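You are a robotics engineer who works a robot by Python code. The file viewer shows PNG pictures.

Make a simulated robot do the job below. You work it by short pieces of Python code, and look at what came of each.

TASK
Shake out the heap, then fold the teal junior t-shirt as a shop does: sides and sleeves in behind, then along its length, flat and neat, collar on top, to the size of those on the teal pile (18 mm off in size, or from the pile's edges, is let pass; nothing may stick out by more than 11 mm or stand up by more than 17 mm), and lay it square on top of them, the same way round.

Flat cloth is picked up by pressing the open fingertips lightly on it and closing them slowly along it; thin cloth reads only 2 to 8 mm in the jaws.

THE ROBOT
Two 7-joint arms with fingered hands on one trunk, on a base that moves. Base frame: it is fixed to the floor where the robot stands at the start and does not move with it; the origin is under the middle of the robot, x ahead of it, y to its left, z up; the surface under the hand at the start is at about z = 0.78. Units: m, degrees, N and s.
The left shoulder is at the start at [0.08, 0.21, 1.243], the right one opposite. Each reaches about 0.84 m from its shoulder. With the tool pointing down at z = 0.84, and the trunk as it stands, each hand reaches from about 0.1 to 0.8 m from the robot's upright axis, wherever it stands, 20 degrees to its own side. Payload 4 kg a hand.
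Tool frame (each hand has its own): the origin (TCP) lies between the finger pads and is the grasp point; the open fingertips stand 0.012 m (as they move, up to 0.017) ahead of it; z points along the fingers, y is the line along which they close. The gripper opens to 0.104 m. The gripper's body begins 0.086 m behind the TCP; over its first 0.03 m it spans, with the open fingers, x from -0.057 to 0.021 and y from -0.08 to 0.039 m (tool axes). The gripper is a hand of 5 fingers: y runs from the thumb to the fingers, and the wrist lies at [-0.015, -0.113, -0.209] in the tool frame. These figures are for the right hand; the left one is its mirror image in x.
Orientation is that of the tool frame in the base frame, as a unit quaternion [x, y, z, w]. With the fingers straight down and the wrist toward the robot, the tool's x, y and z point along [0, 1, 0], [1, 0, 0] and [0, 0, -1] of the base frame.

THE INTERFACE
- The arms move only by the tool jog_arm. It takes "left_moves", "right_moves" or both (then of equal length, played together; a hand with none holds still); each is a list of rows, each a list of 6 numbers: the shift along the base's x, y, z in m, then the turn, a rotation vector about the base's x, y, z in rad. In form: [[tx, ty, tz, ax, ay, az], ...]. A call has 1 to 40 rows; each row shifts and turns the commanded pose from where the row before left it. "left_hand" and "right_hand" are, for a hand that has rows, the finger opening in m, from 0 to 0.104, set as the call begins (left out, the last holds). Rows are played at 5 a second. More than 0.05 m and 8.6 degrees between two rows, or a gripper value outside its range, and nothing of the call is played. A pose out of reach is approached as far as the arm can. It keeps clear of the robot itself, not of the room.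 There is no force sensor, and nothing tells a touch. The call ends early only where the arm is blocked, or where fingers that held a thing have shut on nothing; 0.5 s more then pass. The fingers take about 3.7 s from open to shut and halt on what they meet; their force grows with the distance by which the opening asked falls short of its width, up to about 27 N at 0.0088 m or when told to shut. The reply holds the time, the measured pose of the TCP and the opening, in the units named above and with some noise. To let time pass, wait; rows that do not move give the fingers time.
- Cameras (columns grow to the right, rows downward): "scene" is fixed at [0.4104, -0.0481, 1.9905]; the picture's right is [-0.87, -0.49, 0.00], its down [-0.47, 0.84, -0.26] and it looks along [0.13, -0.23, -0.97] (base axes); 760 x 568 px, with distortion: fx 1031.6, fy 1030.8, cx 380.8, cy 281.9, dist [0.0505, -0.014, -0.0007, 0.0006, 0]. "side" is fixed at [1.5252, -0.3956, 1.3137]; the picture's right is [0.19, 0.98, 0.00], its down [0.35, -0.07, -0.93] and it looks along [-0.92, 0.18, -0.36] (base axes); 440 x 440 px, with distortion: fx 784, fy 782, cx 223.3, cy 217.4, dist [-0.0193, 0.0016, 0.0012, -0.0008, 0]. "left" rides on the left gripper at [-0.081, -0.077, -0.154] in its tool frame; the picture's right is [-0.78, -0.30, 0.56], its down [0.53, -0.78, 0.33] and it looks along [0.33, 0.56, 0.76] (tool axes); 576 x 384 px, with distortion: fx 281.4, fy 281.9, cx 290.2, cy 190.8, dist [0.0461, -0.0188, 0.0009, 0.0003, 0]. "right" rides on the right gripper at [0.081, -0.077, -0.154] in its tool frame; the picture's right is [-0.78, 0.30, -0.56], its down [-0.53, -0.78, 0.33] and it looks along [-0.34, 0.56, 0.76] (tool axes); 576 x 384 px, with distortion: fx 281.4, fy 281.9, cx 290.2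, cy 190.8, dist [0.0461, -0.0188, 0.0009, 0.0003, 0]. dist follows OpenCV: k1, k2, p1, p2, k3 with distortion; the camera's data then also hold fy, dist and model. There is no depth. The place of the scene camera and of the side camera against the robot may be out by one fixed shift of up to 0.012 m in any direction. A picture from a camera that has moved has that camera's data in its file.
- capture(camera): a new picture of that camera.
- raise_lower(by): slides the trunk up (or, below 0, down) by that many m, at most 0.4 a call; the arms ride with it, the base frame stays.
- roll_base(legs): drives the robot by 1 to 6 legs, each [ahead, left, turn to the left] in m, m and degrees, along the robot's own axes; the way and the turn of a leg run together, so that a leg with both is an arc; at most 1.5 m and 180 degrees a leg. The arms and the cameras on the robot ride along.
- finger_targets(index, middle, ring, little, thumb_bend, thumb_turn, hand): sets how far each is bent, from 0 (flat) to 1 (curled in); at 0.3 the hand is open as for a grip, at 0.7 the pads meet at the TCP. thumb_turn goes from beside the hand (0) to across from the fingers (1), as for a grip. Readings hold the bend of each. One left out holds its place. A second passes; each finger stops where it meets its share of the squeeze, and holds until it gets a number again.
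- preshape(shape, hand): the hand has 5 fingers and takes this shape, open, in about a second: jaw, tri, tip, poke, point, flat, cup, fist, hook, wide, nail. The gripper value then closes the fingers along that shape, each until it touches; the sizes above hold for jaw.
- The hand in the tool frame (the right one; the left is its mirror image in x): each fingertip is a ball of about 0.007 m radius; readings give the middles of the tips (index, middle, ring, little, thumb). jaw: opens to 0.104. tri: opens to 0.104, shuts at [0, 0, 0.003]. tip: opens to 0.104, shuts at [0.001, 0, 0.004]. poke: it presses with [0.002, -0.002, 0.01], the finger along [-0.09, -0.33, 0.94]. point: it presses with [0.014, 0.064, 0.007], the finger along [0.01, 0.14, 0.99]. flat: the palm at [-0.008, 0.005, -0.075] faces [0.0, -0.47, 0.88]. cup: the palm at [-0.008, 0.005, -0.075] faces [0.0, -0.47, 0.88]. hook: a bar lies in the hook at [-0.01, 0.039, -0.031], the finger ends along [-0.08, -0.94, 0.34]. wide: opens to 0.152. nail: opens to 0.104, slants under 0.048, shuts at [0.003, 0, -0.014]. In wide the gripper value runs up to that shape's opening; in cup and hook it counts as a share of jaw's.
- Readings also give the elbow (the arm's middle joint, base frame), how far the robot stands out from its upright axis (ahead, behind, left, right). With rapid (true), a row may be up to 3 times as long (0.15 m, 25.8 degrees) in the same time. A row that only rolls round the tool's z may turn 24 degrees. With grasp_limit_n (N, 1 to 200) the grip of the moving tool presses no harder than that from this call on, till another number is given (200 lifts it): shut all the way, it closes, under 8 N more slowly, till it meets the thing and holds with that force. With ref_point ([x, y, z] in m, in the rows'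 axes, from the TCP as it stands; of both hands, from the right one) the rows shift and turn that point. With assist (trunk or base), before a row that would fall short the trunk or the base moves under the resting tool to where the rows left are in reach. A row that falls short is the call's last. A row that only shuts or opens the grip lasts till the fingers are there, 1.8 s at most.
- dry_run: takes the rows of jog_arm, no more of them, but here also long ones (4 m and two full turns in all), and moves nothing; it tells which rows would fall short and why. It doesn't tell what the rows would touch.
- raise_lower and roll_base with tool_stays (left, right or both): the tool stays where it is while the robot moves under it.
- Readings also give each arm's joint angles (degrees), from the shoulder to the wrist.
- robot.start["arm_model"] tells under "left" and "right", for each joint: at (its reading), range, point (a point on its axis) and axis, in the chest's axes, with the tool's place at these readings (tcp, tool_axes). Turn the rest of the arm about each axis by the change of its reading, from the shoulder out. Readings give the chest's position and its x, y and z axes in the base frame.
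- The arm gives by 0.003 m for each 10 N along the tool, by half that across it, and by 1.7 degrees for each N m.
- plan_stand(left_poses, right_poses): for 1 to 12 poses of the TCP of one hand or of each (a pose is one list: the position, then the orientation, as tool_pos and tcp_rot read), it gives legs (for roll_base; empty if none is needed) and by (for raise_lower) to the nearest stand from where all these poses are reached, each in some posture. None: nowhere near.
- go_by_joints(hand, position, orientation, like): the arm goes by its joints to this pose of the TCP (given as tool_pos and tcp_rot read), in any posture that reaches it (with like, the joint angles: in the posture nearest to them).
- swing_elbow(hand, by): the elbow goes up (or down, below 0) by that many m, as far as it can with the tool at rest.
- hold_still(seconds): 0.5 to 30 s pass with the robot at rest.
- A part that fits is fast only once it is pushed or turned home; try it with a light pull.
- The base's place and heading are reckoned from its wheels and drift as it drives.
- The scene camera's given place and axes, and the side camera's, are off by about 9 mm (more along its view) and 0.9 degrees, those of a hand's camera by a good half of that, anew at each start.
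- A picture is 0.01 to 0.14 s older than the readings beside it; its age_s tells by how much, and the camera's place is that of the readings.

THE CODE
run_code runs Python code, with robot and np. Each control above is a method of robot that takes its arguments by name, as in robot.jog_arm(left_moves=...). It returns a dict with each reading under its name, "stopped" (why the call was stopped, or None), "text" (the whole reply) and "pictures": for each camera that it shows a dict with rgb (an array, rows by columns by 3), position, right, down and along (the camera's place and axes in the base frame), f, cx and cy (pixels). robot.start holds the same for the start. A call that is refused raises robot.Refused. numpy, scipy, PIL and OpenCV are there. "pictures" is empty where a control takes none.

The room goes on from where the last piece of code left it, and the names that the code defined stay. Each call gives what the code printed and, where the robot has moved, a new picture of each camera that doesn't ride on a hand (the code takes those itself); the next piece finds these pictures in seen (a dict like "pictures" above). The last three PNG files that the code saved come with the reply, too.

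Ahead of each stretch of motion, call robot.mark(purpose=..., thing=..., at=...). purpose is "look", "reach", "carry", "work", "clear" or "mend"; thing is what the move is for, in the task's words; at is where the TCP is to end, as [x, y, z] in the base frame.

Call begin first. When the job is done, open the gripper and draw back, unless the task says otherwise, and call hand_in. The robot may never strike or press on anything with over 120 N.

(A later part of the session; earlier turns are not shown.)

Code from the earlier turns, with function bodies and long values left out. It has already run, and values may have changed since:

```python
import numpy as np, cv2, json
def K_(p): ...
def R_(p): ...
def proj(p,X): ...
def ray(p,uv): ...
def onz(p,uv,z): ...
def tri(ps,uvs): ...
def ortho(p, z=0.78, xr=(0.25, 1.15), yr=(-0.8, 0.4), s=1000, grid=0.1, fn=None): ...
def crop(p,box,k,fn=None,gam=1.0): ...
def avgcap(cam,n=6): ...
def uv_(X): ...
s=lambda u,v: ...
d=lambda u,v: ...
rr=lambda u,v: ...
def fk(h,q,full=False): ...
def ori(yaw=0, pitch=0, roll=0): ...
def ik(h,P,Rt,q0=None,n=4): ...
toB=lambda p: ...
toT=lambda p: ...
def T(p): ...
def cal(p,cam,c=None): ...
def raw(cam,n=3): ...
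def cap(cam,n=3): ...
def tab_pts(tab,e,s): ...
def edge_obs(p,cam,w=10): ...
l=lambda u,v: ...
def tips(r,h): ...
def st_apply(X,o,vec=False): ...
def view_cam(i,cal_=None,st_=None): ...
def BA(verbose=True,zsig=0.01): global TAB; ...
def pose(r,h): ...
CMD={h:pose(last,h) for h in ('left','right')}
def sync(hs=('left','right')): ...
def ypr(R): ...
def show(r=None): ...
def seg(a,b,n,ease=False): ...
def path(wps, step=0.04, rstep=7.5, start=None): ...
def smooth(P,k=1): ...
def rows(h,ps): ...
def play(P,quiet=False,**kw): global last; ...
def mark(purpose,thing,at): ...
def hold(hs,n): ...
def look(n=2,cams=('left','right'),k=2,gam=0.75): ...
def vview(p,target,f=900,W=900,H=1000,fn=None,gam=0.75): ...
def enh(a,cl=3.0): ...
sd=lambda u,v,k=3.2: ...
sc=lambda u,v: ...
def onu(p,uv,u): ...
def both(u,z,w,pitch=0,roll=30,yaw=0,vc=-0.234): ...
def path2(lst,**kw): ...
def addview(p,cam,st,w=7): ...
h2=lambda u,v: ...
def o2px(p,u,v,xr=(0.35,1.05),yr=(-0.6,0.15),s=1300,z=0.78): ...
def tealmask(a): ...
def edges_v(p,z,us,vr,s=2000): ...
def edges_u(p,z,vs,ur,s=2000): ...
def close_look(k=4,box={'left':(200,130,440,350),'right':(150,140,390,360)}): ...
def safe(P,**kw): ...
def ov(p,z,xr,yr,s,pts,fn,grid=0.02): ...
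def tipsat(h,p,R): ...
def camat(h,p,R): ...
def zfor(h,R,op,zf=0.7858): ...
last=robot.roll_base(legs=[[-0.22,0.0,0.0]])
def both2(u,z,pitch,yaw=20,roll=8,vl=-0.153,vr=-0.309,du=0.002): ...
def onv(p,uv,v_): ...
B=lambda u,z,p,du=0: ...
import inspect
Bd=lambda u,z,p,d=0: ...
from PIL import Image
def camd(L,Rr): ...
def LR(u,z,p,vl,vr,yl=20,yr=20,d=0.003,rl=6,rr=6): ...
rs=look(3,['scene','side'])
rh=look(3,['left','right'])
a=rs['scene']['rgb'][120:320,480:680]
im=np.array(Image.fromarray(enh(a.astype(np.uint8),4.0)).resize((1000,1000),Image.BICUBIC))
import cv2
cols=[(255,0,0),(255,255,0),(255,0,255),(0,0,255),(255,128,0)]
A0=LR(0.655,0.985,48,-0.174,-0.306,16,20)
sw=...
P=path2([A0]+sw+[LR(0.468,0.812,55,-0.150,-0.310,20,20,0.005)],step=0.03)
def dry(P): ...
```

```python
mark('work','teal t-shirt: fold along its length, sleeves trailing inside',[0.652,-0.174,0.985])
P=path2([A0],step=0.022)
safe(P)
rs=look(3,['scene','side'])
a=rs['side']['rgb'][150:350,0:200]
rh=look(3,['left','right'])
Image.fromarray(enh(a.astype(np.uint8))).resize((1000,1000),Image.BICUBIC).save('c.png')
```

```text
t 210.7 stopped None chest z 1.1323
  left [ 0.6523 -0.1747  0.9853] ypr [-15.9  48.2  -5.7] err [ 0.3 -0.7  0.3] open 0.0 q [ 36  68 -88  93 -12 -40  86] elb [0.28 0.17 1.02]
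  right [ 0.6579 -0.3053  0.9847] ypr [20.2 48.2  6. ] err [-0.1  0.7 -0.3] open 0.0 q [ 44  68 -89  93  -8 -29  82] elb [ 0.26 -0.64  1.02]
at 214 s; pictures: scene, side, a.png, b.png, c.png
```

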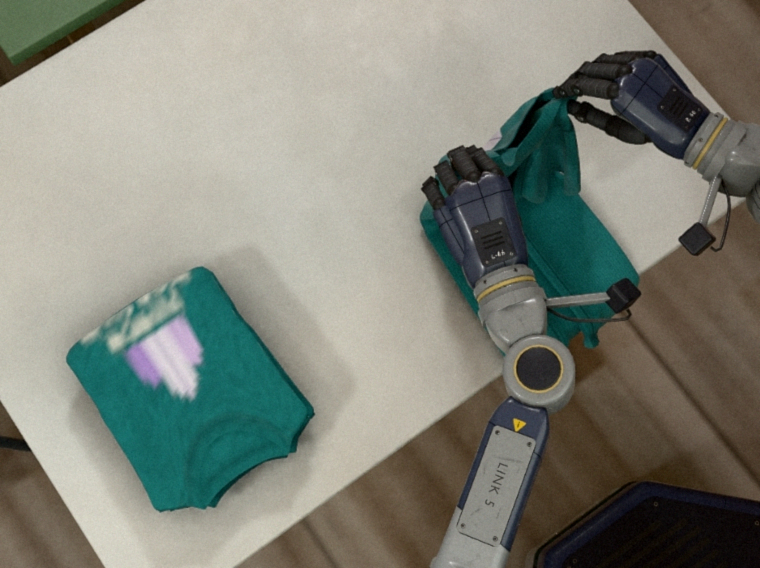

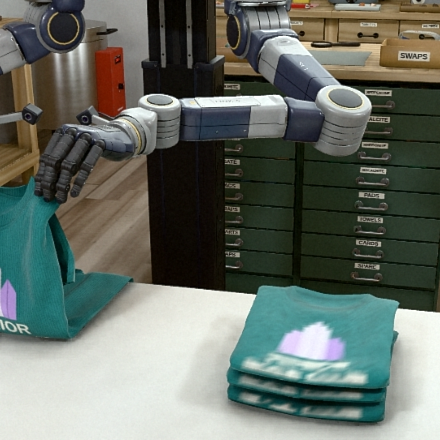

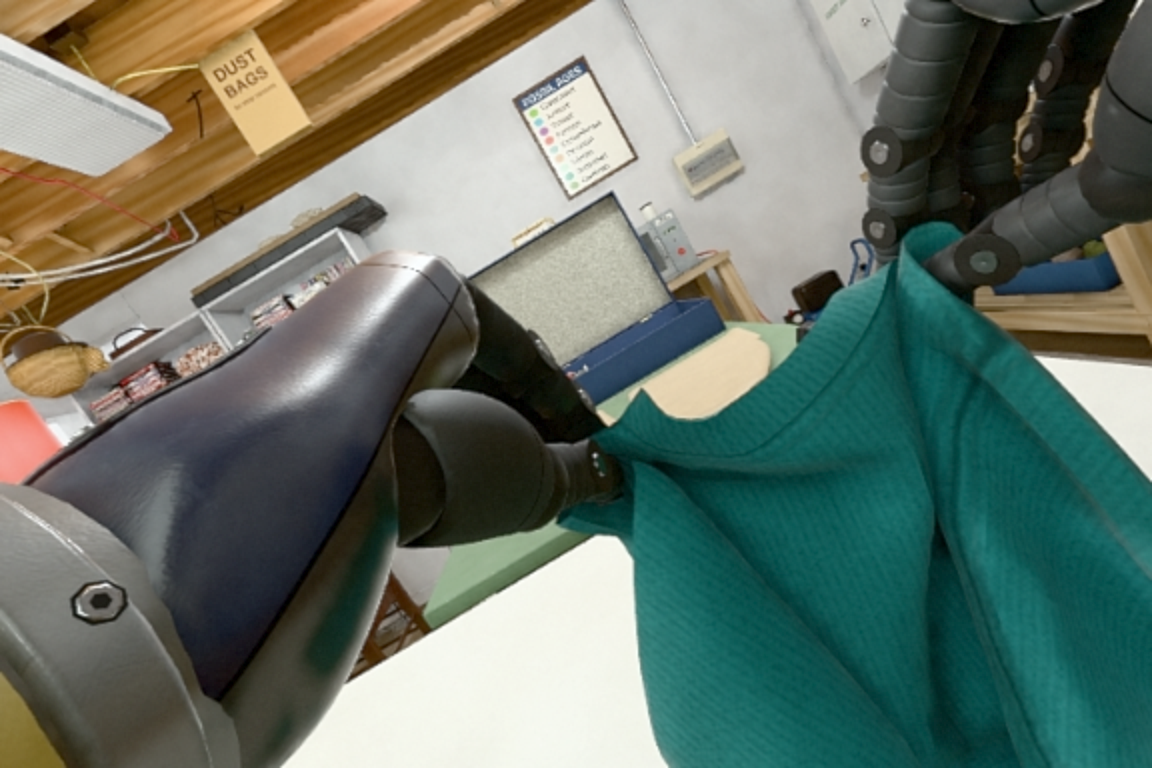

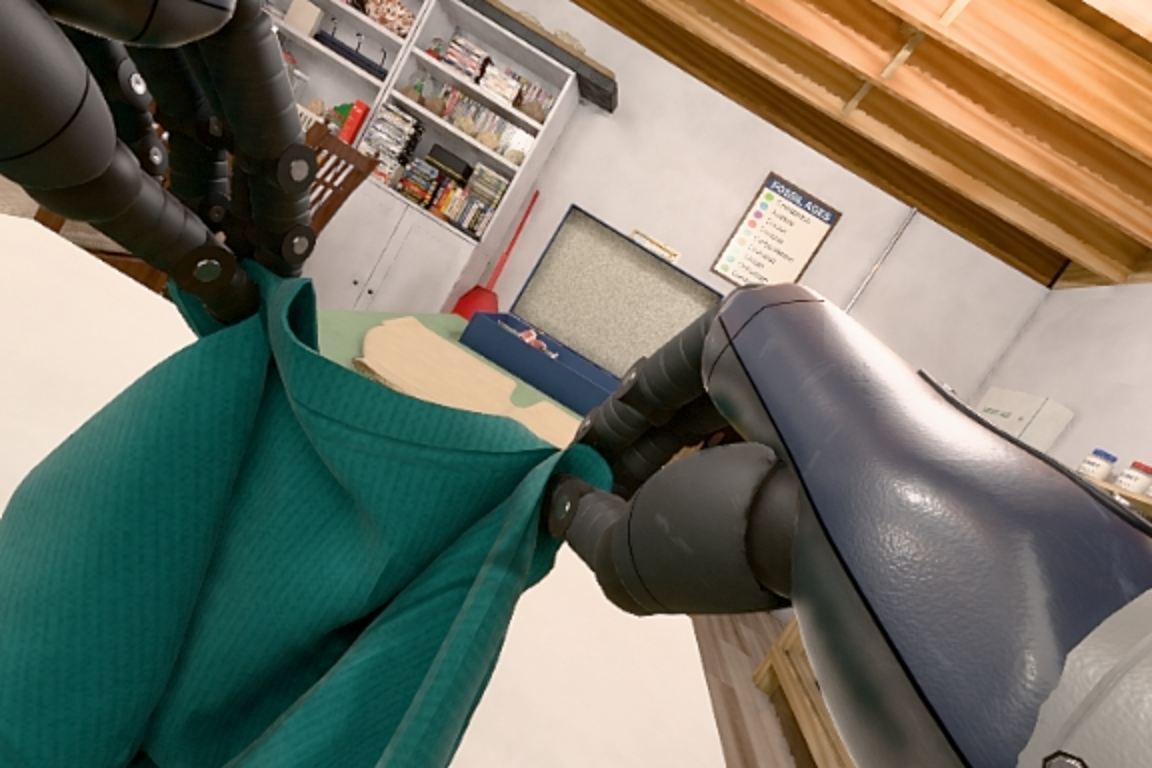

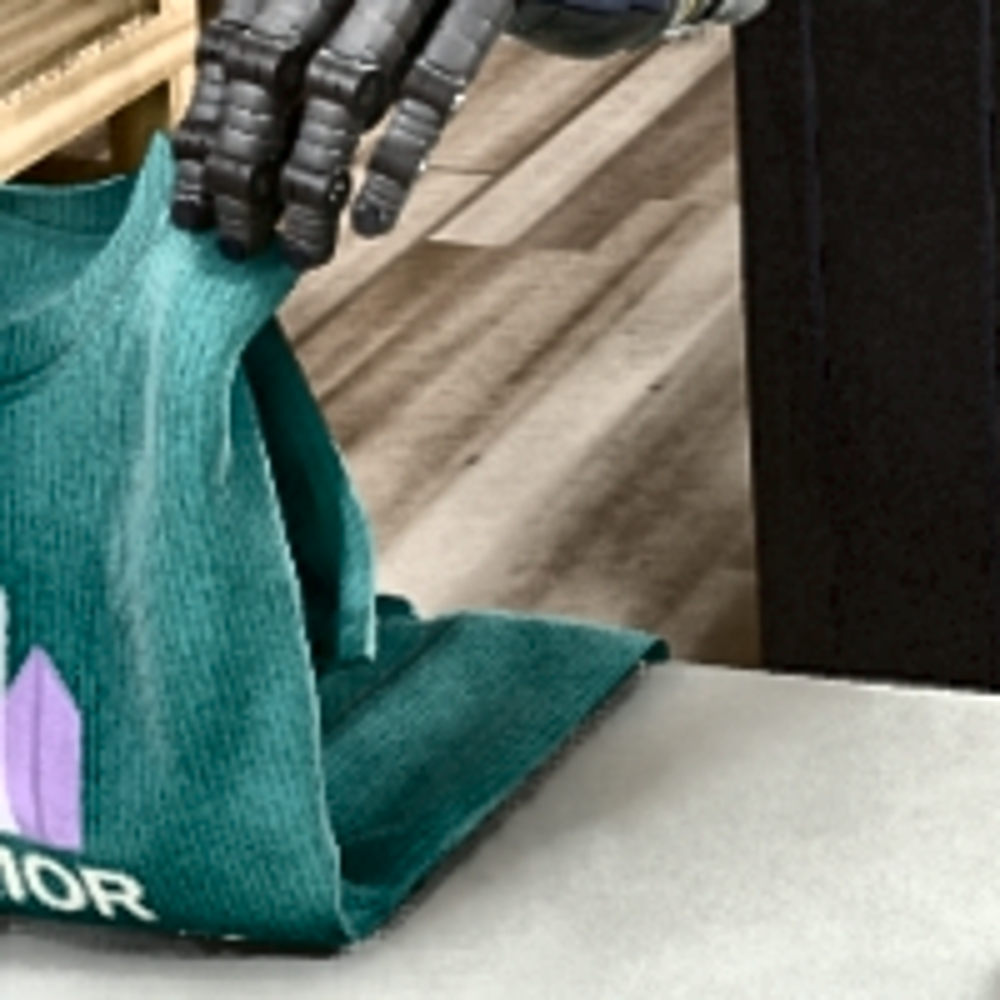

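```python
show()
print({h:np.round(CMD[h][0],4) for h in CMD})
rs=look(3,['scene','side'])
for z in [0.82,0.84,0.86]:
    print(z,'right cuff',np.round(onz(rs['scene'],(578,192),z),3),np.round(onz(rs['scene'],(560,197),z),3),'left cuff',np.round(onz(rs['side'],(74,281),z),3))
print('fold left', onv(rs['side'],(69,338),-0.13))
ortho(rs['scene'],0.795,(0.40,0.80),(-0.45,0.0),2000,0.02,'c.png')
```

```text
t 210.7 stopped None chest z 1.1323
  left [ 0.6523 -0.1747  0.9853] ypr [-15.9  48.2  -5.7] err [ 0.3 -0.7  0.3] open 0.0 q [ 36  68 -88  93 -12 -40  86] elb [0.28 0.17 1.02]
  right [ 0.6579 -0.3053  0.9847] ypr [20.2 48.2  6. ] err [-0.1  0.7 -0.3] open 0.0 q [ 44  68 -89  93  -8 -29  82] elb [ 0.26 -0.64  1.02]
{'left': array([ 0.652, -0.174,  0.985]), 'right': array([ 0.658, -0.306,  0.985])}
0.82 right cuff [[ 0.602 -0.315  0.82 ]] [[ 0.609 -0.294  0.82 ]] left cuff [[ 0.578 -0.183  0.82 ]]
0.84 right cuff [[ 0.599 -0.308  0.84 ]] [[ 0.605 -0.286  0.84 ]] left cuff [[ 0.617 -0.165  0.84 ]]
0.86 right cuff [[ 0.595 -0.3    0.86 ]] [[ 0.602 -0.279  0.86 ]] left cuff [[ 0.655 -0.146  0.86 ]]
fold left [[ 0.71504156 -0.13        0.8055861 ]]
at 214 s; pictures: a.png, b.png, c.png
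```

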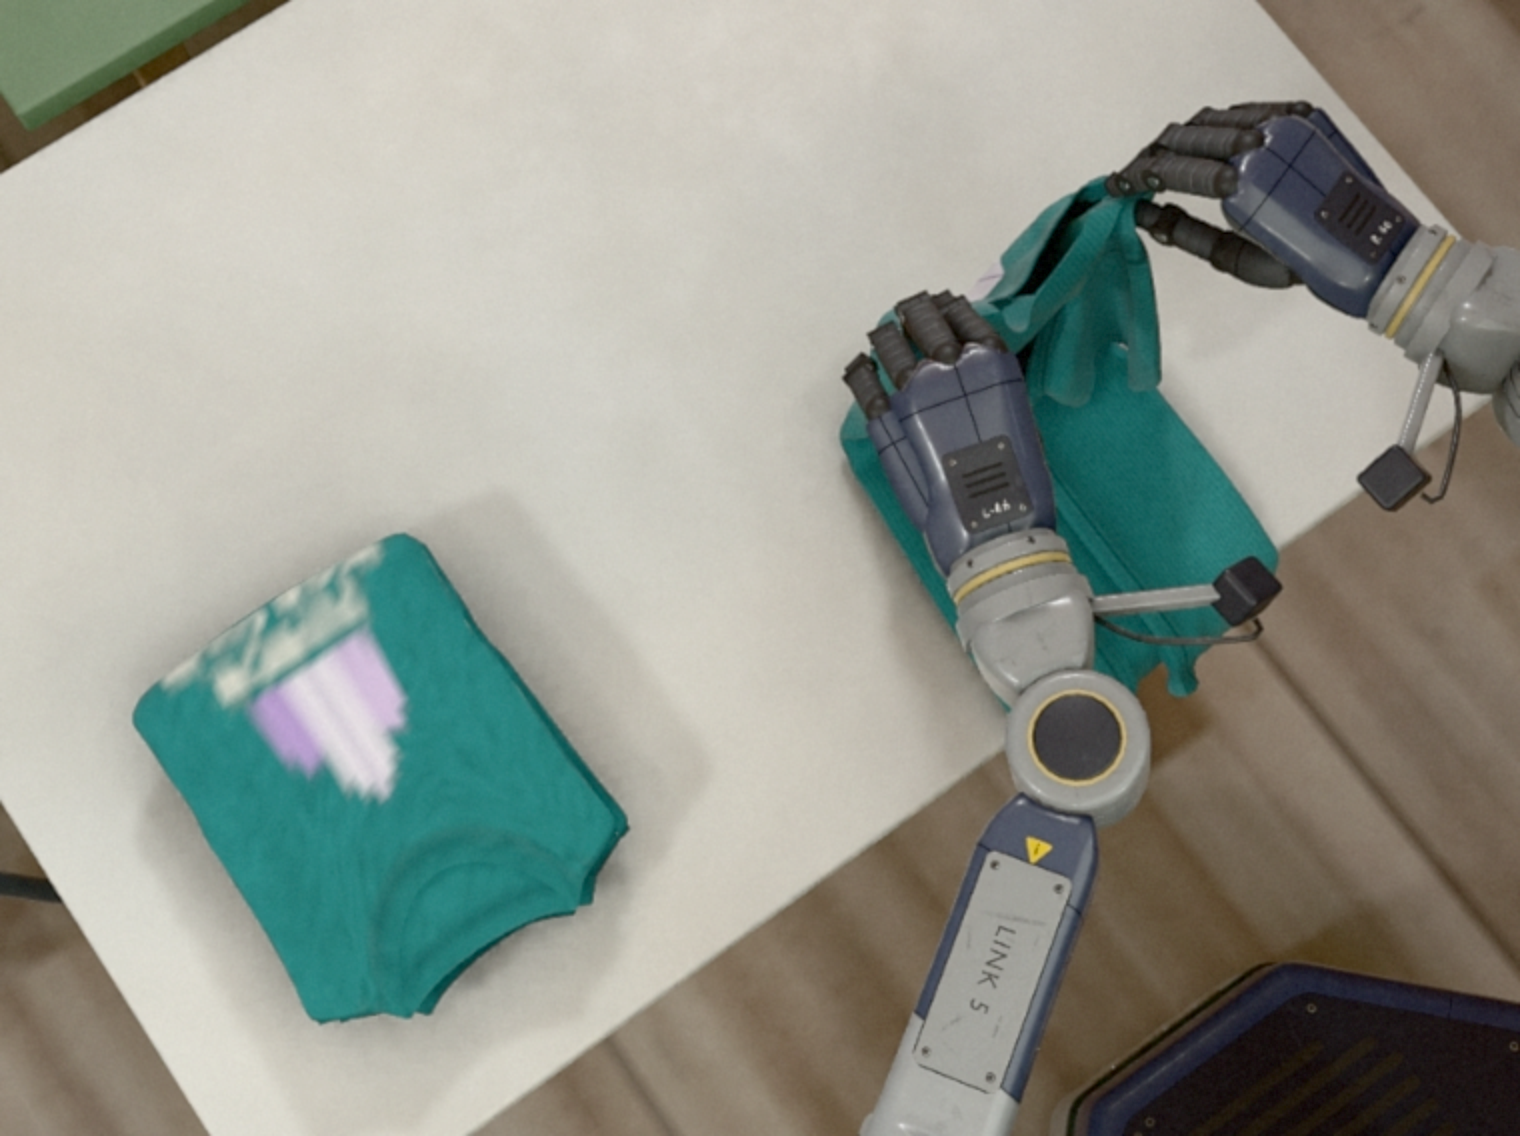

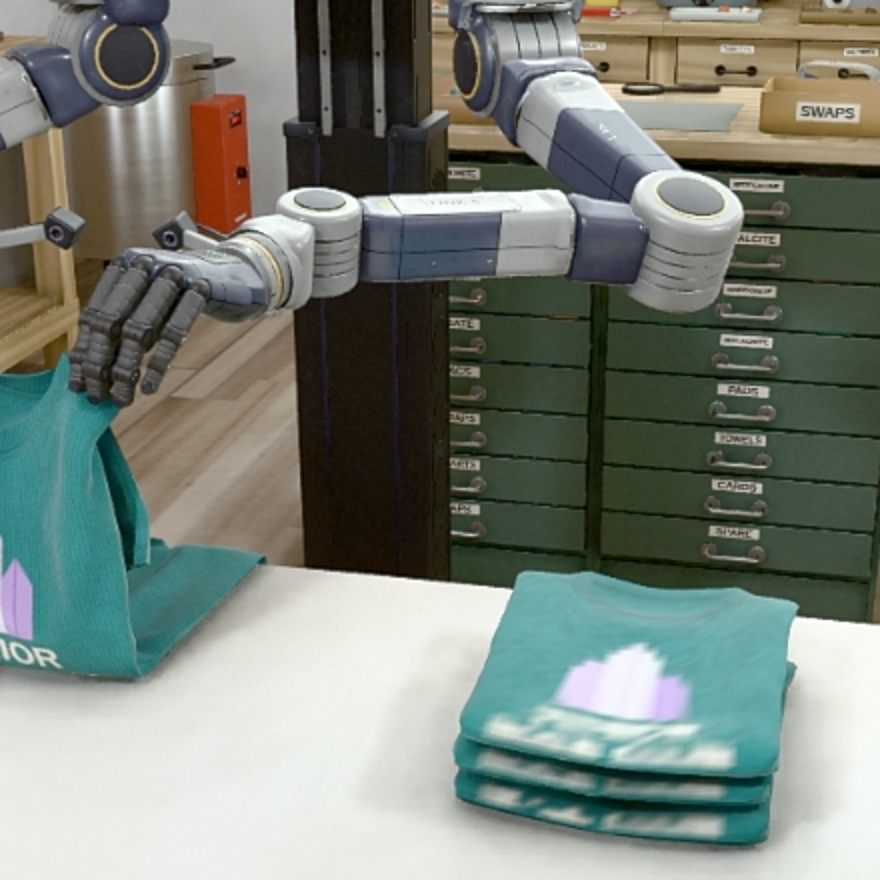

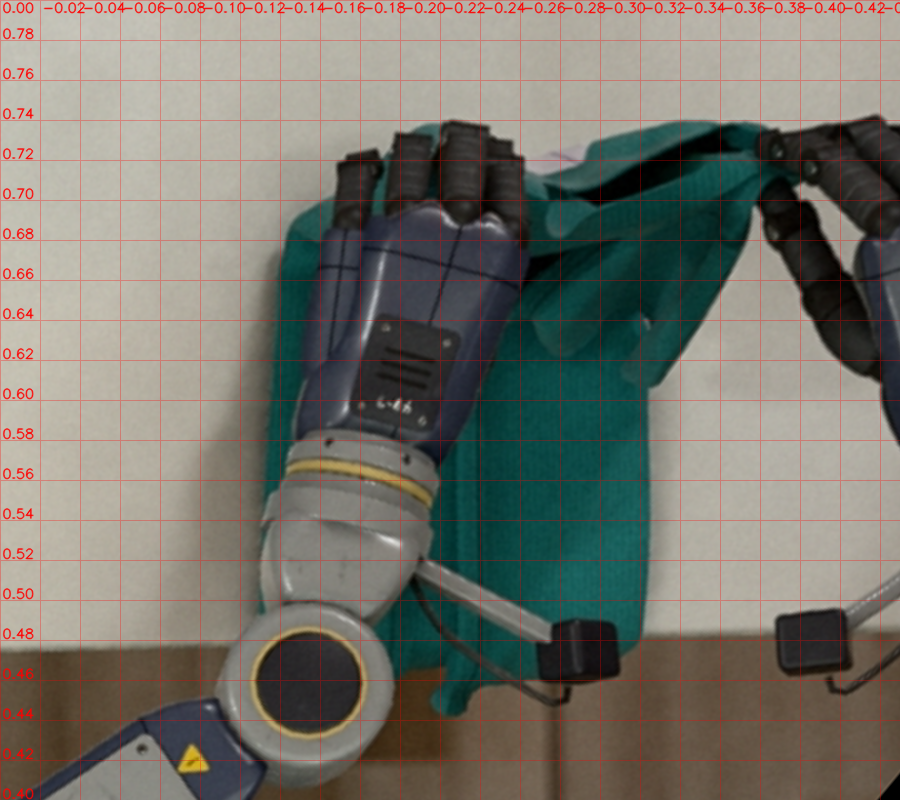

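```python
sw=[LR(0.583,0.962,50,-0.172,-0.303,17,20),LR(0.523,0.905,53,-0.160,-0.306,19,20),LR(0.503,0.876,54,-0.151,-0.310,20,20)]
P={'left':[s[0] for s in sw],'right':[s[1] for s in sw]}
mark('work','teal t-shirt: fold along its length',[0.50,-0.151,0.876])
safe(P,rapid=True)
rs=look(3,['scene','side'])
rh=look(3,['left','right'])
ortho(rs['scene'],0.795,(0.40,0.80),(-0.45,0.0),2000,0.02,'c.png')
```

```text
t 215.0 stopped None chest z 1.1318
  left [ 0.5008 -0.1513  0.8756] ypr [-19.9  54.   -6. ] err [ 0.8 -0.3 -0.4] open 0.0 q [  76   40 -122  109  -66  -31  105] elb [0.1  0.18 0.91]
  right [ 0.5062 -0.309   0.8753] ypr [19.9 53.9  6.1] err [ 0.2  1.  -0.7] open 0.0 q [  88   32 -122  110  -64  -20   97] elb [ 0.06 -0.6   0.88]
at 215 s; pictures: scene, side, a.png, b.png, c.png
```

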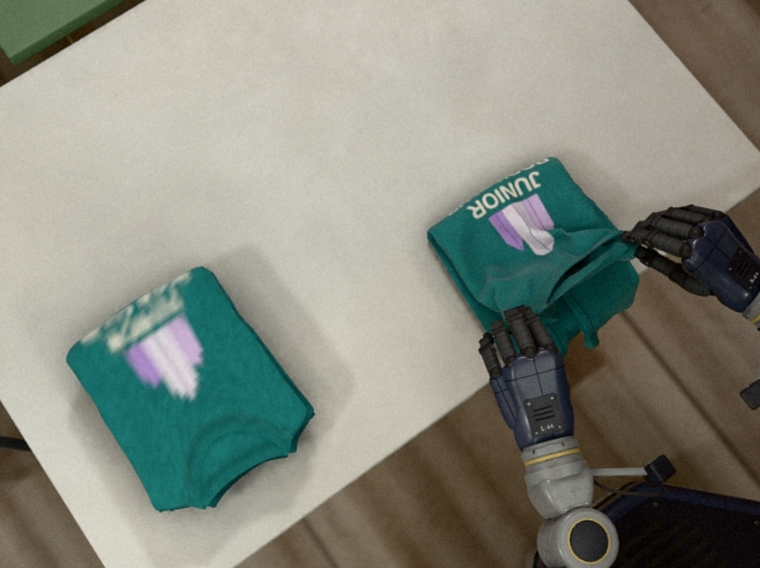

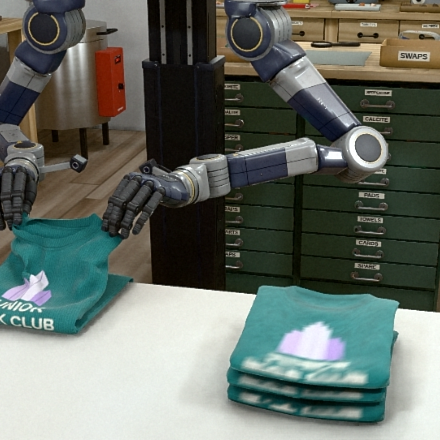

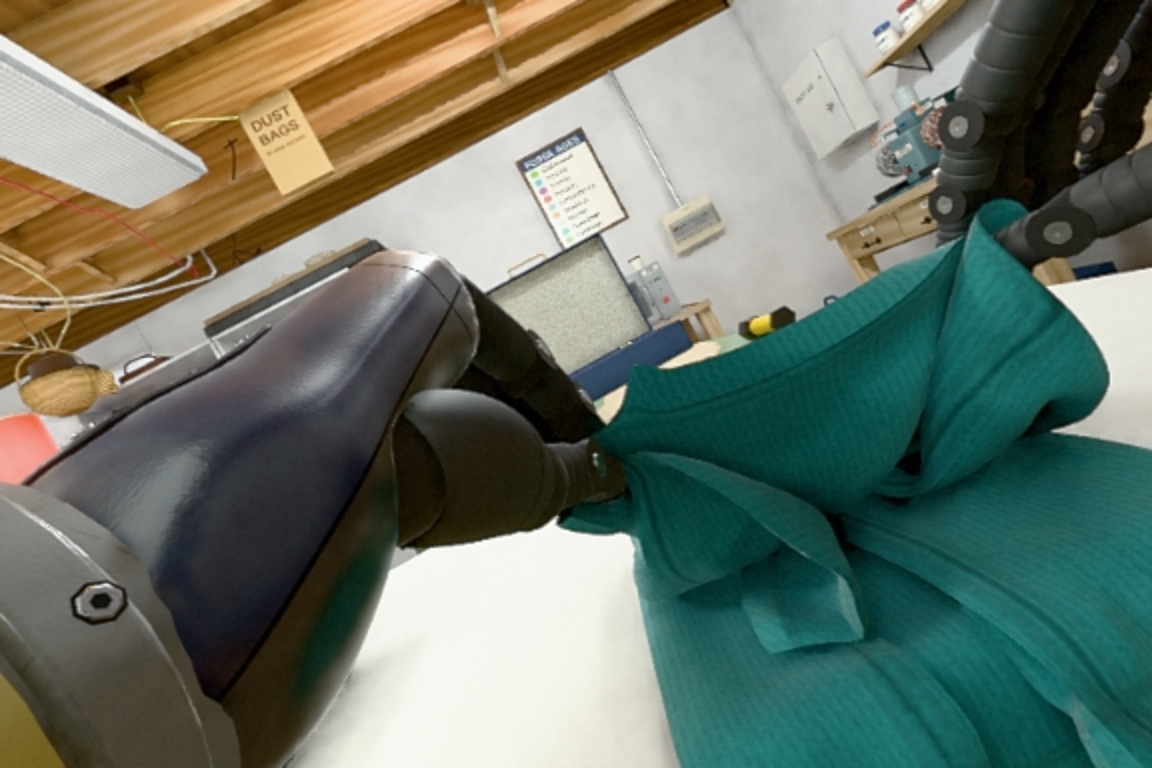

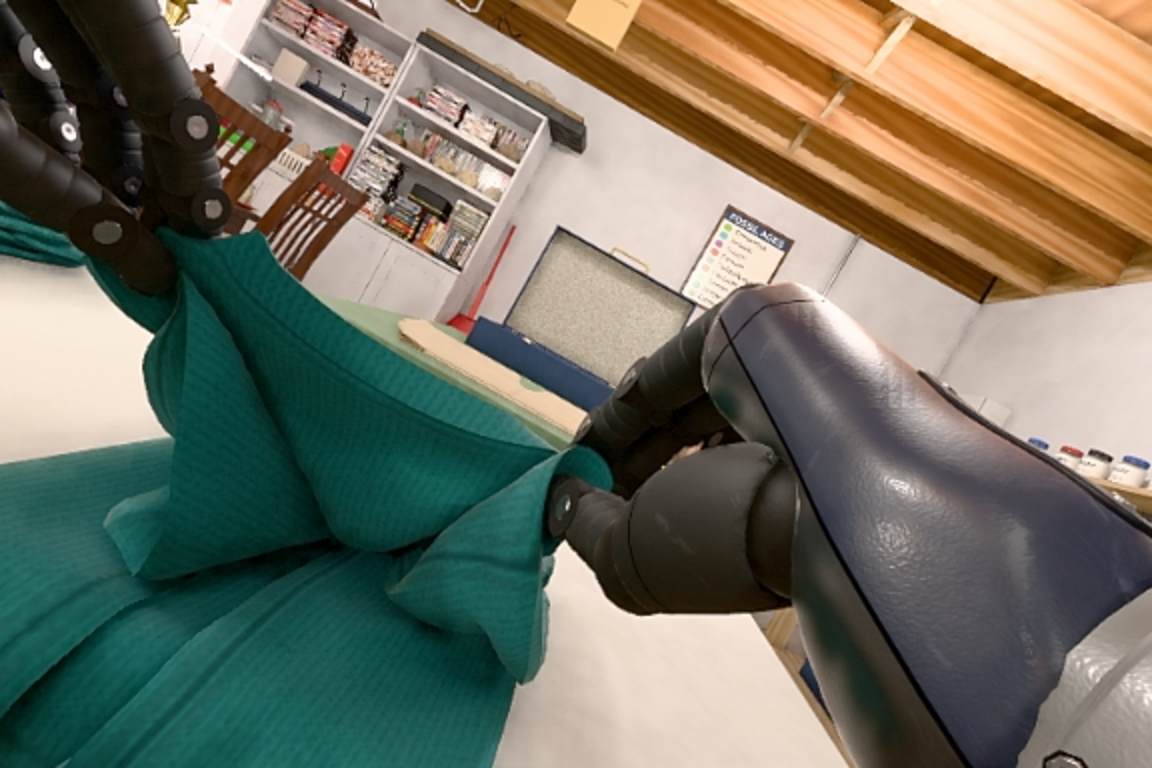

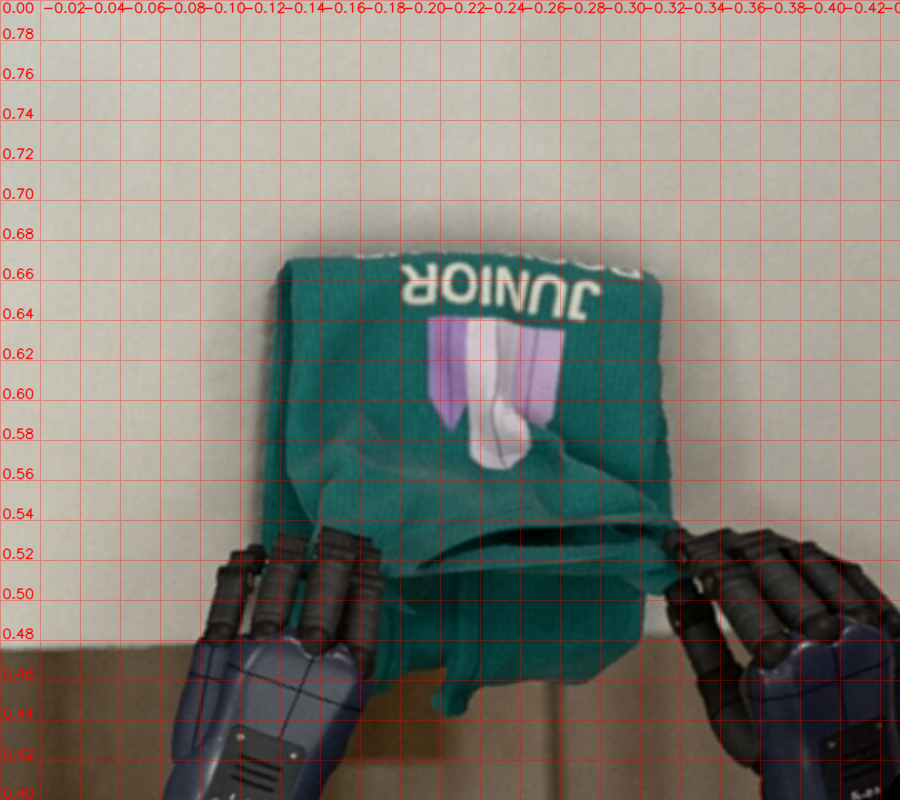

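```python
rh=look(3,['left','right'])
L_,R_=rh['left'],rh['right']
for nm,a,b in [('R belly',(1095,410),(525,683)),('R inner',(905,495),(388,590)),('L cuff a',(770,650),(105,525)),('L cuff b',(862,638),(135,575)),('L belly',(655,585),(147,370)),('mid sag',(835,512),(370,550))]:
    X,e=tri([L_,R_],[h2(*a),h2(*b)]); print(nm,np.round(X,3),np.round(e,4))
a=rs['side']['rgb'][180:350,0:170]
Image.fromarray(enh(a.astype(np.uint8))).resize((1020,1020),Image.BICUBIC).save('c.png')
```

```text
Traceback (most recent call last):
  File "code88", line 4, in <module>
    X,e=tri([L_,R_],[h2(*a),h2(*b)]); print(nm,np.round(X,3),np.round(e,4))
        ~~~^^^^^^^^^^^^^^^^^^^^^^^^^
  File "code2", line 27, in tri
    d=ray(p,uv)[0];M=np.eye(3)-np.outer(d,d);A+=M;b+=M@p['position'];ds.append(M)
      ~~~^^^^^^
  File "code2", line 19, in ray
    d=np.c_[n,np.ones(len(n))]@R_(p)
                               ~~^^^
TypeError: 'dict' object is not callable
at 215 s; pictures: a.png, b.png
```

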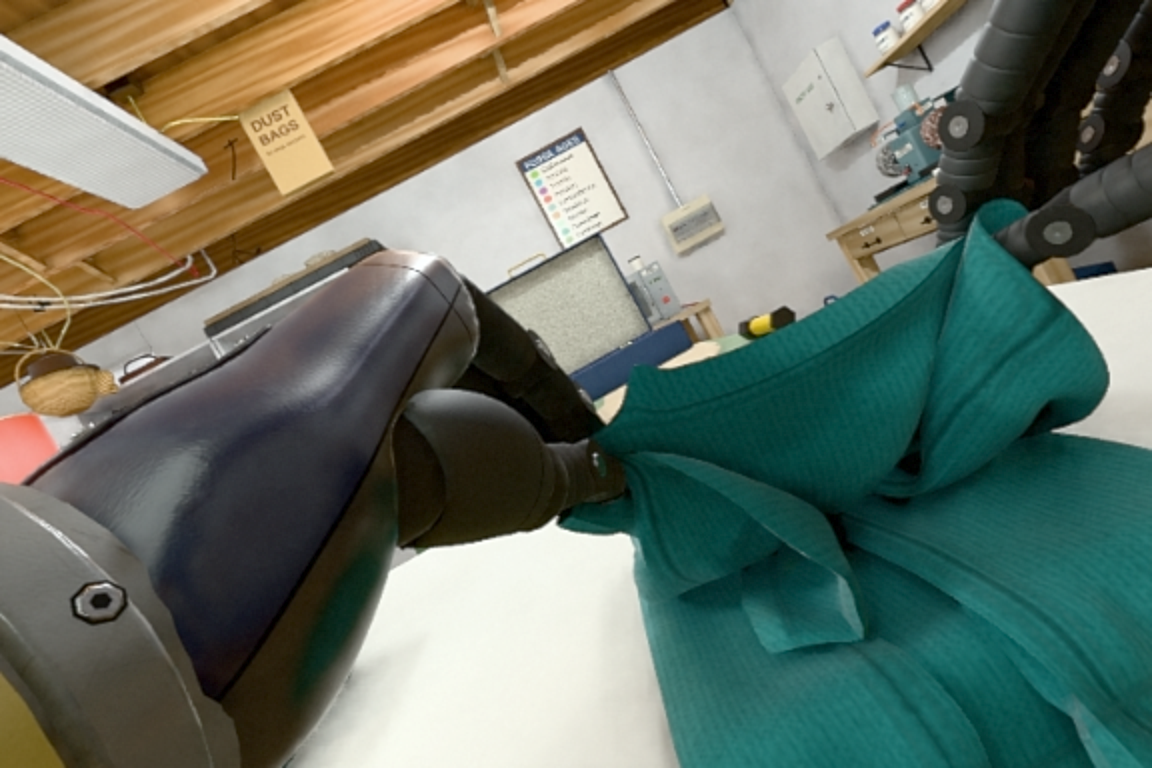

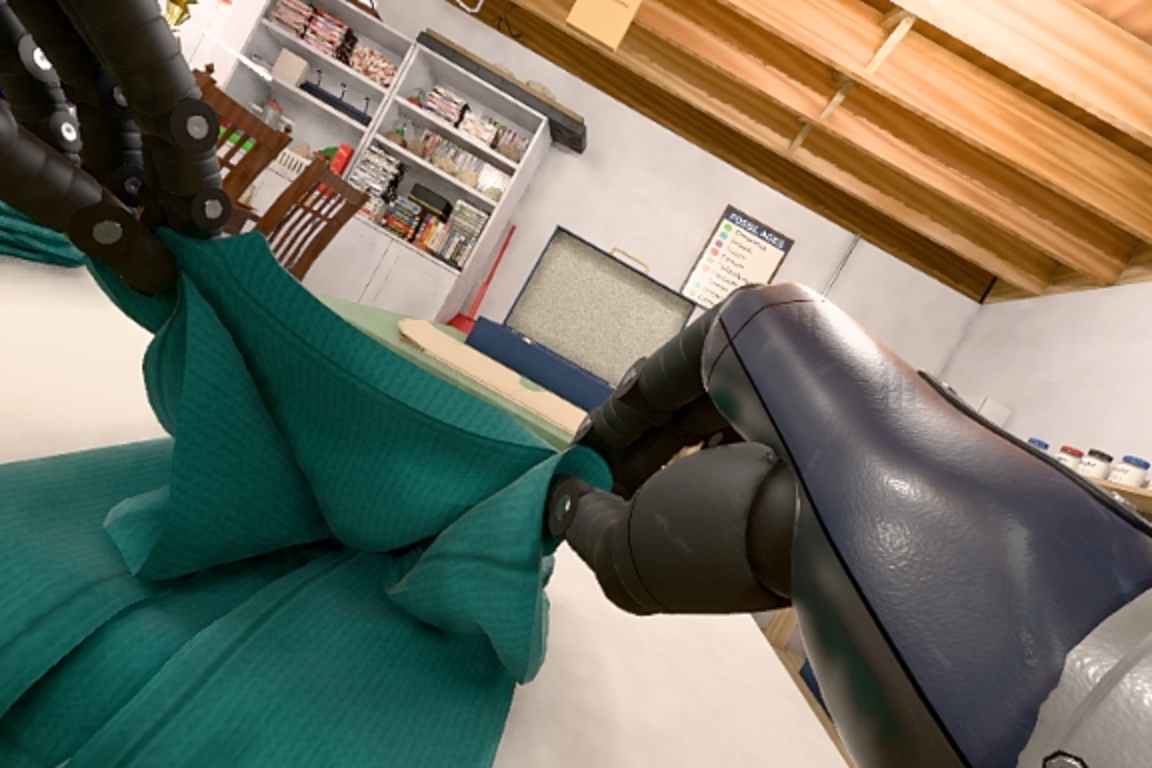

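```python
def R_(p): return np.array([p['right'],p['down'],p['along']])
import types
names=set()
for k,f in list(globals().items()):
    if isinstance(f,types.FunctionType):
        for nm in ['L_','A0','sw','sg','cols','rs','rh','P','a','r','r2','X','L','Rr','im','c','z','q','x','y','f']:
            if nm in f.__code__.co_names and nm in globals(): names.add((k,nm))
print(names)
print('check',onv(rs['side'],(69,338),-0.13))
for nm,a,b in [('R belly',(1095,410),(525,683)),('R inner',(905,495),(388,590)),('L cuff a',(770,650),(105,525)),('L cuff b',(862,638),(135,575)),('L belly',(655,585),(147,370)),('mid sag',(835,512),(370,550))]:
    X,e=tri([rh['left'],rh['right']],[h2(*a),h2(*b)]); print(nm,np.round(X,3),np.round(e,4))
a=rs['side']['rgb'][180:350,0:170]
Image.fromarray(enh(a.astype(np.uint8))).resize((1020,1020),Image.BICUBIC).save('c.png')
```

```text
{('BA', 'x'), ('ik', 'x'), ('Bd', 'sg')}
check [[ 0.71504156 -0.13        0.8055861 ]]
R belly [ 0.529 -0.328  0.803] [0.001 0.001]
R inner [ 0.56  -0.263  0.793] [0.0002 0.0002]
L cuff a [ 0.512 -0.174  0.791] [0.0006 0.0006]
L cuff b [ 0.495 -0.201  0.792] [0.0007 0.0007]
L belly [ 0.528 -0.149  0.831] [0.0057 0.0057]
mid sag [ 0.591 -0.242  0.787] [0.0007 0.0007]
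at 215 s; pictures: c.png
```

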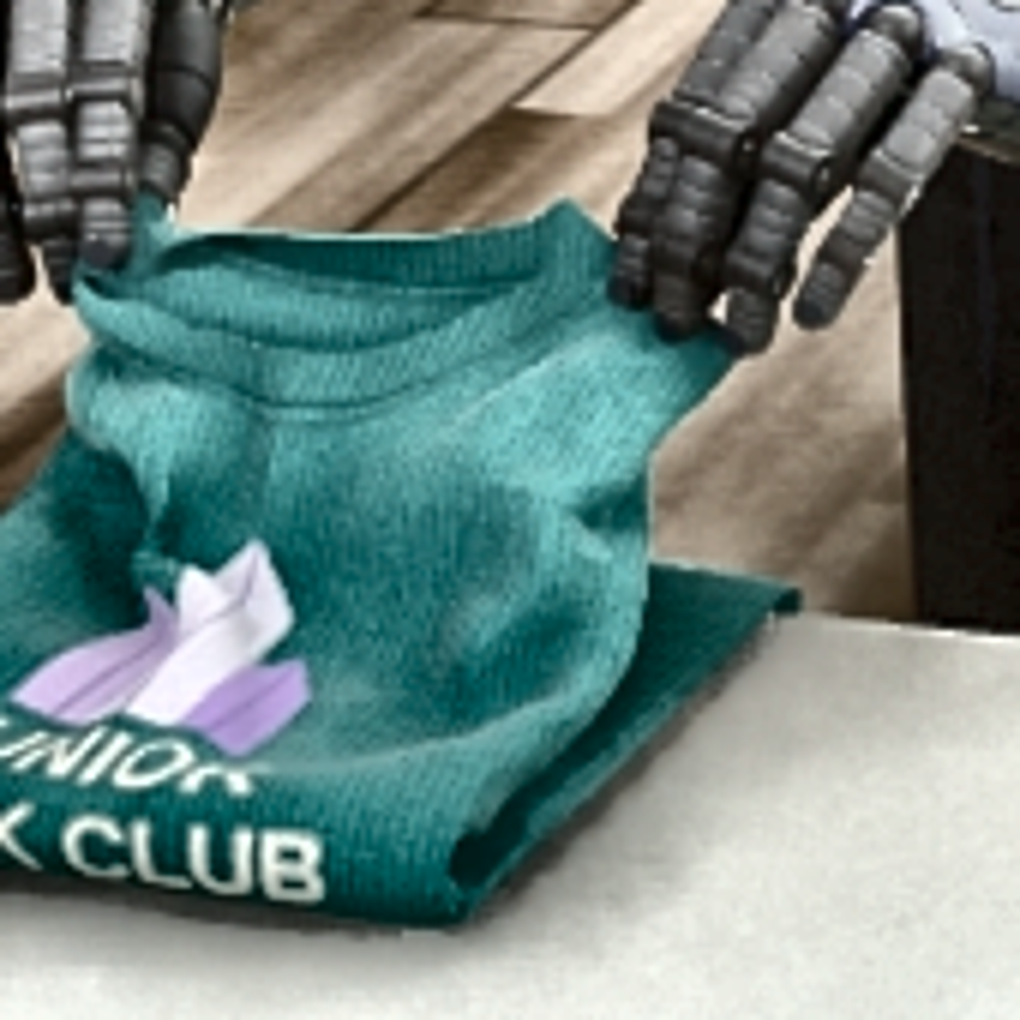

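```python
mark('work','teal t-shirt: lay the shoulders on the hem',[0.46,-0.150,0.822])
P=path2([LR(0.486,0.864,55,-0.150,-0.310),LR(0.471,0.843,55,-0.150,-0.310),LR(0.463,0.822,55,-0.150,-0.310)],step=0.012)
safe(P)
rs=look(3,['scene','side'])
rh=look(3,['left','right'])
ortho(rs['scene'],0.795,(0.38,0.74),(-0.42,-0.04),2600,0.02,'c.png')
```

```text
t 217.6 stopped None chest z 1.132
  left [ 0.4611 -0.1505  0.8216] ypr [-20.1  55.   -5.8] err [ 1.1 -0.5 -0.4] open 0.0 q [  83   40 -138  104  -88  -38  125] elb [0.08 0.19 0.91]
  right [ 0.4658 -0.3094  0.8215] ypr [19.9 55.   5.7] err [-0.2  0.6 -0.5] open 0.0 q [  90   39 -139  105  -93  -34  128] elb [ 0.06 -0.64  0.91]
at 219 s; pictures: scene, side, a.png, b.png, c.png
```

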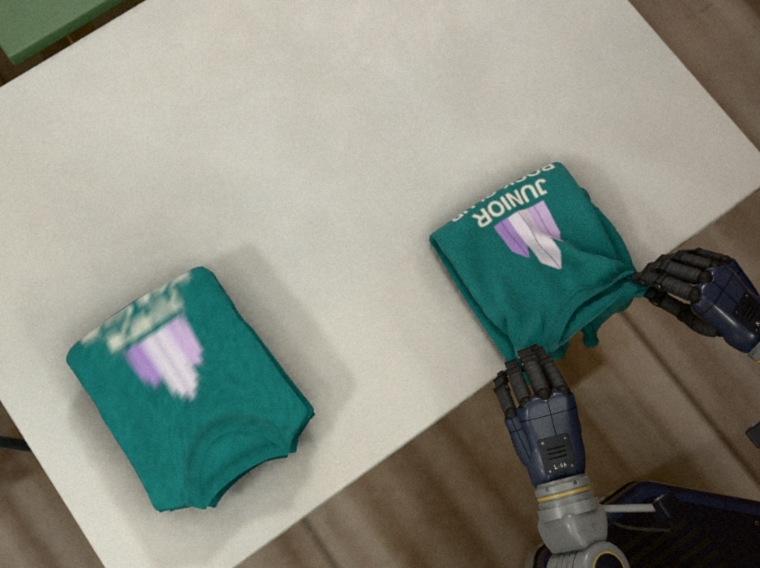

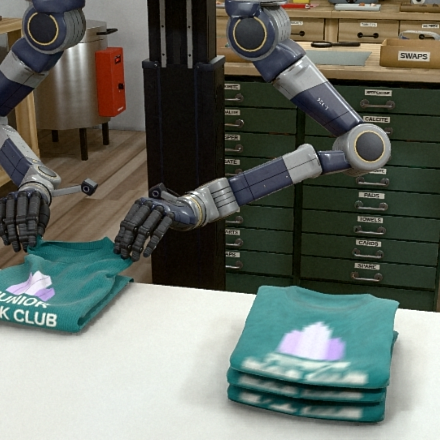

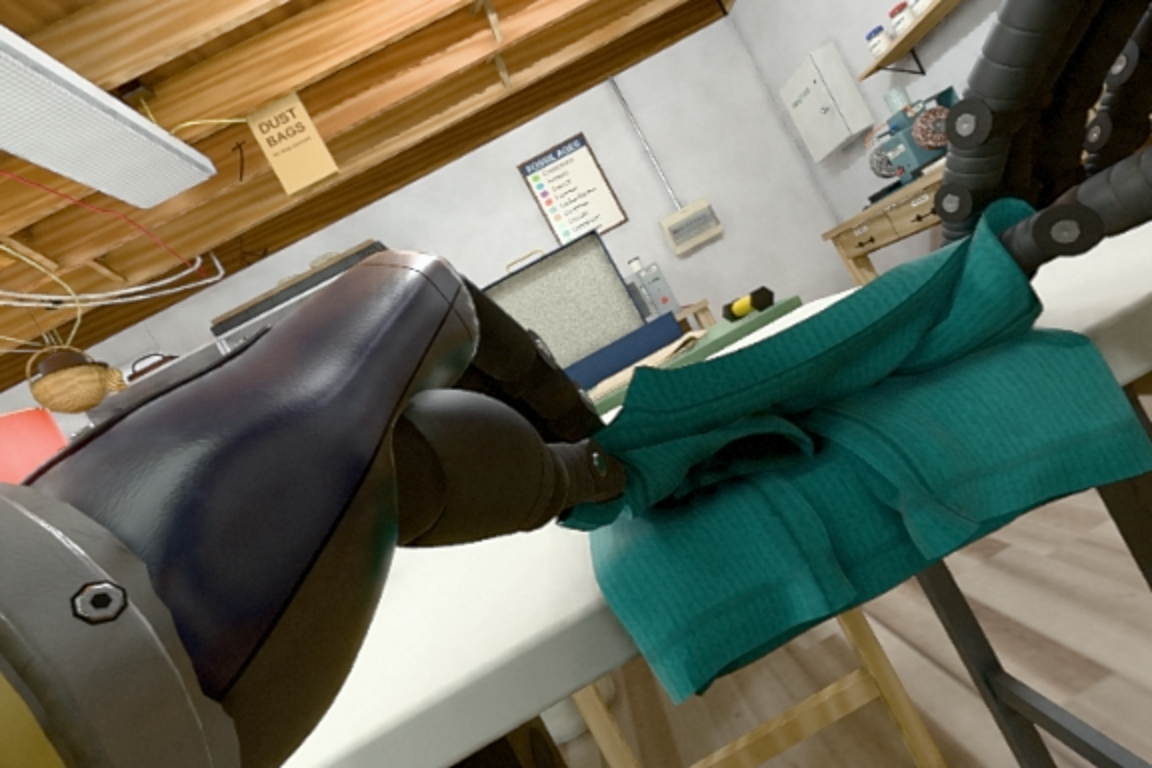

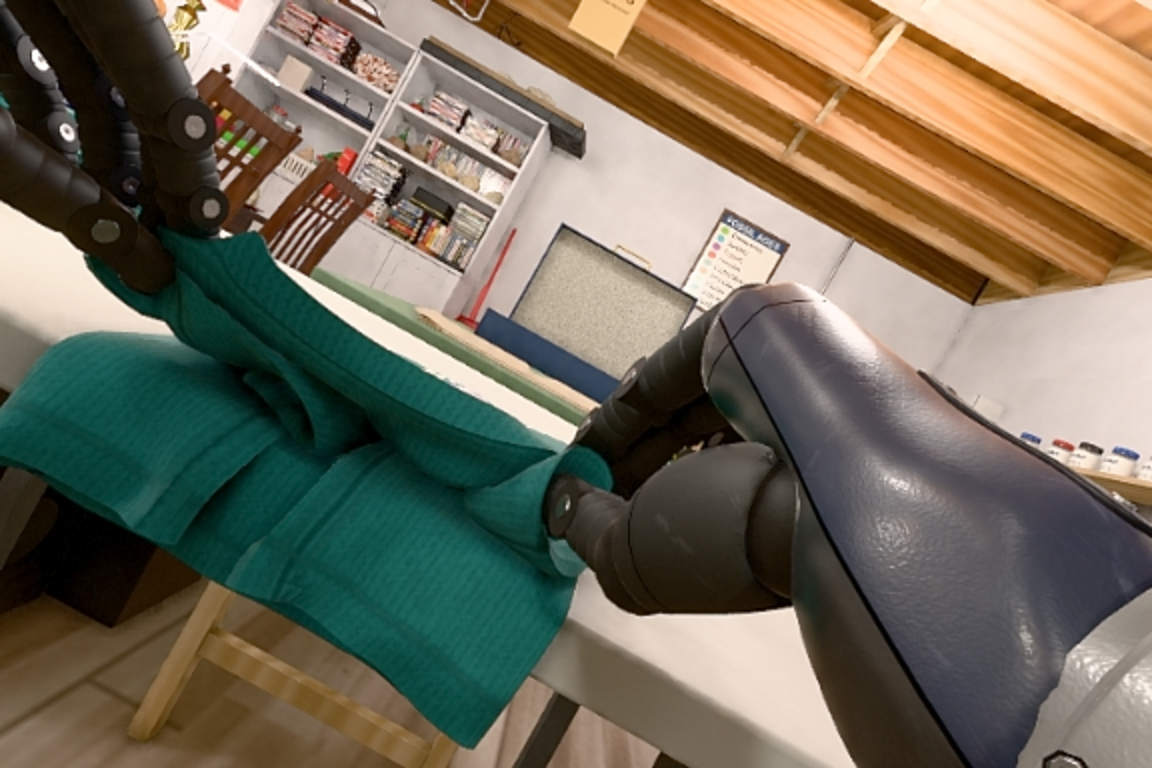

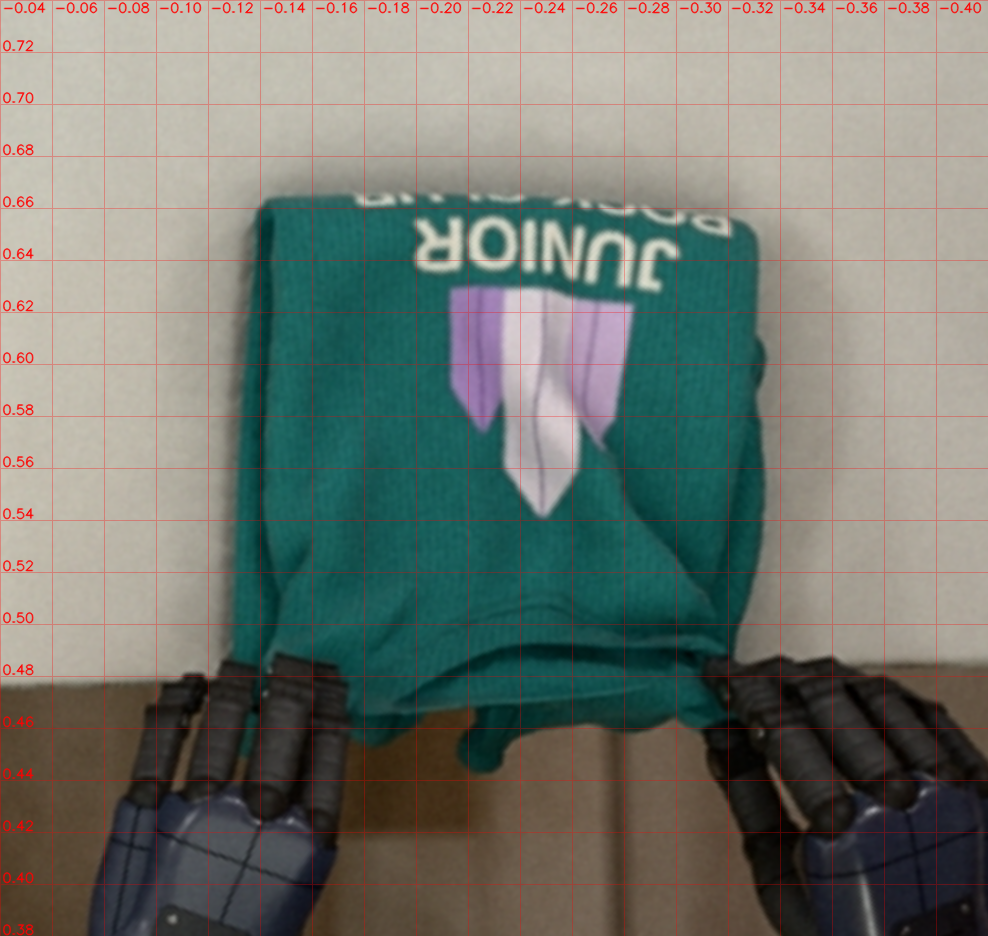

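```python
for nm,a,b in [('L flap corner',(855,603),(170,546)),('R flap corner',(930,560),(228,585)),('R hem corner',(1150,468),(472,748)),('L neck pt',(637,367),(258,234)),('L sh corner',(560,520),(85,258)),('L cuff',(815,452),(312,448))]:
    X,e=tri([rh['left'],rh['right']],[h2(*a),h2(*b)]); print(nm,np.round(X,3),np.round(e,4))
for v in [-0.125,-0.13,-0.135]:
    print(v,'L hem corner',np.round(onv(rh['left'],h2(678,703),v),3), 'L bend',np.round(onv(rh['left'],h2(595,570),v),3),np.round(onv(rh['left'],h2(590,535),v),3))
for v in [-0.315,-0.32,-0.325]:
    print(v,'R hem corner',np.round(onv(rh['right'],h2(472,748),v),3), 'R bend',np.round(onv(rh['right'],h2(566,620),v),3),np.round(onv(rh['right'],h2(577,580),v),3))
print(tips(last,'left').round(3)); print(tips(last,'right').round(3))
crop(rh['left'],(260,160,576,370),4,'a.png',0.6)
crop(rh['right'],(0,100,330,384),3,'b.png',0.6)
a=rs['side']['rgb'][200:350,0:170]
Image.fromarray(enh(a.astype(np.uint8))).resize((1020,900),Image.BICUBIC).save('c.png')
```

```text
L flap corner [ 0.459 -0.204  0.748] [0.0014 0.0014]
R flap corner [ 0.452 -0.229  0.752] [0.0005 0.0005]
R hem corner [ 0.472 -0.32   0.732] [0.0006 0.0006]
L neck pt [ 0.462 -0.179  0.848] [0.0003 0.0003]
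L sh corner [ 0.466 -0.132  0.814] [0.0004 0.0004]
L cuff [ 0.476 -0.222  0.791] [0.0009 0.0009]
-0.125 L hem corner [[ 0.585 -0.125  0.671]] L bend [[ 0.543 -0.125  0.77 ]] [[ 0.601 -0.125  0.77 ]]
-0.13 L hem corner [[ 0.538 -0.13   0.699]] L bend [[ 0.503 -0.13   0.783]] [[ 0.552 -0.13   0.783]]
-0.135 L hem corner [[ 0.491 -0.135  0.727]] L bend [[ 0.462 -0.135  0.796]] [[ 0.502 -0.135  0.796]]
-0.315 R hem corner [[ 0.436 -0.315  0.757]] R bend [[ 0.403 -0.315  0.812]] [[ 0.417 -0.315  0.816]]
-0.32 R hem corner [[ 0.473 -0.32   0.731]] R bend [[ 0.433 -0.32   0.8  ]] [[ 0.45  -0.32   0.806]]
-0.325 R hem corner [[ 0.511 -0.325  0.706]] R bend [[ 0.462 -0.325  0.789]] [[ 0.482 -0.325  0.795]]
[[ 0.474 -0.154  0.83 ]
 [ 0.474 -0.143  0.824]
 [ 0.472 -0.125  0.821]
 [ 0.47  -0.108  0.828]
 [ 0.464 -0.151  0.82 ]]
[[ 0.476 -0.304  0.829]
 [ 0.473 -0.319  0.82 ]
 [ 0.475 -0.335  0.818]
 [ 0.472 -0.353  0.826]
 [ 0.464 -0.306  0.821]]
at 219 s; pictures: a.png, b.png, c.png
```

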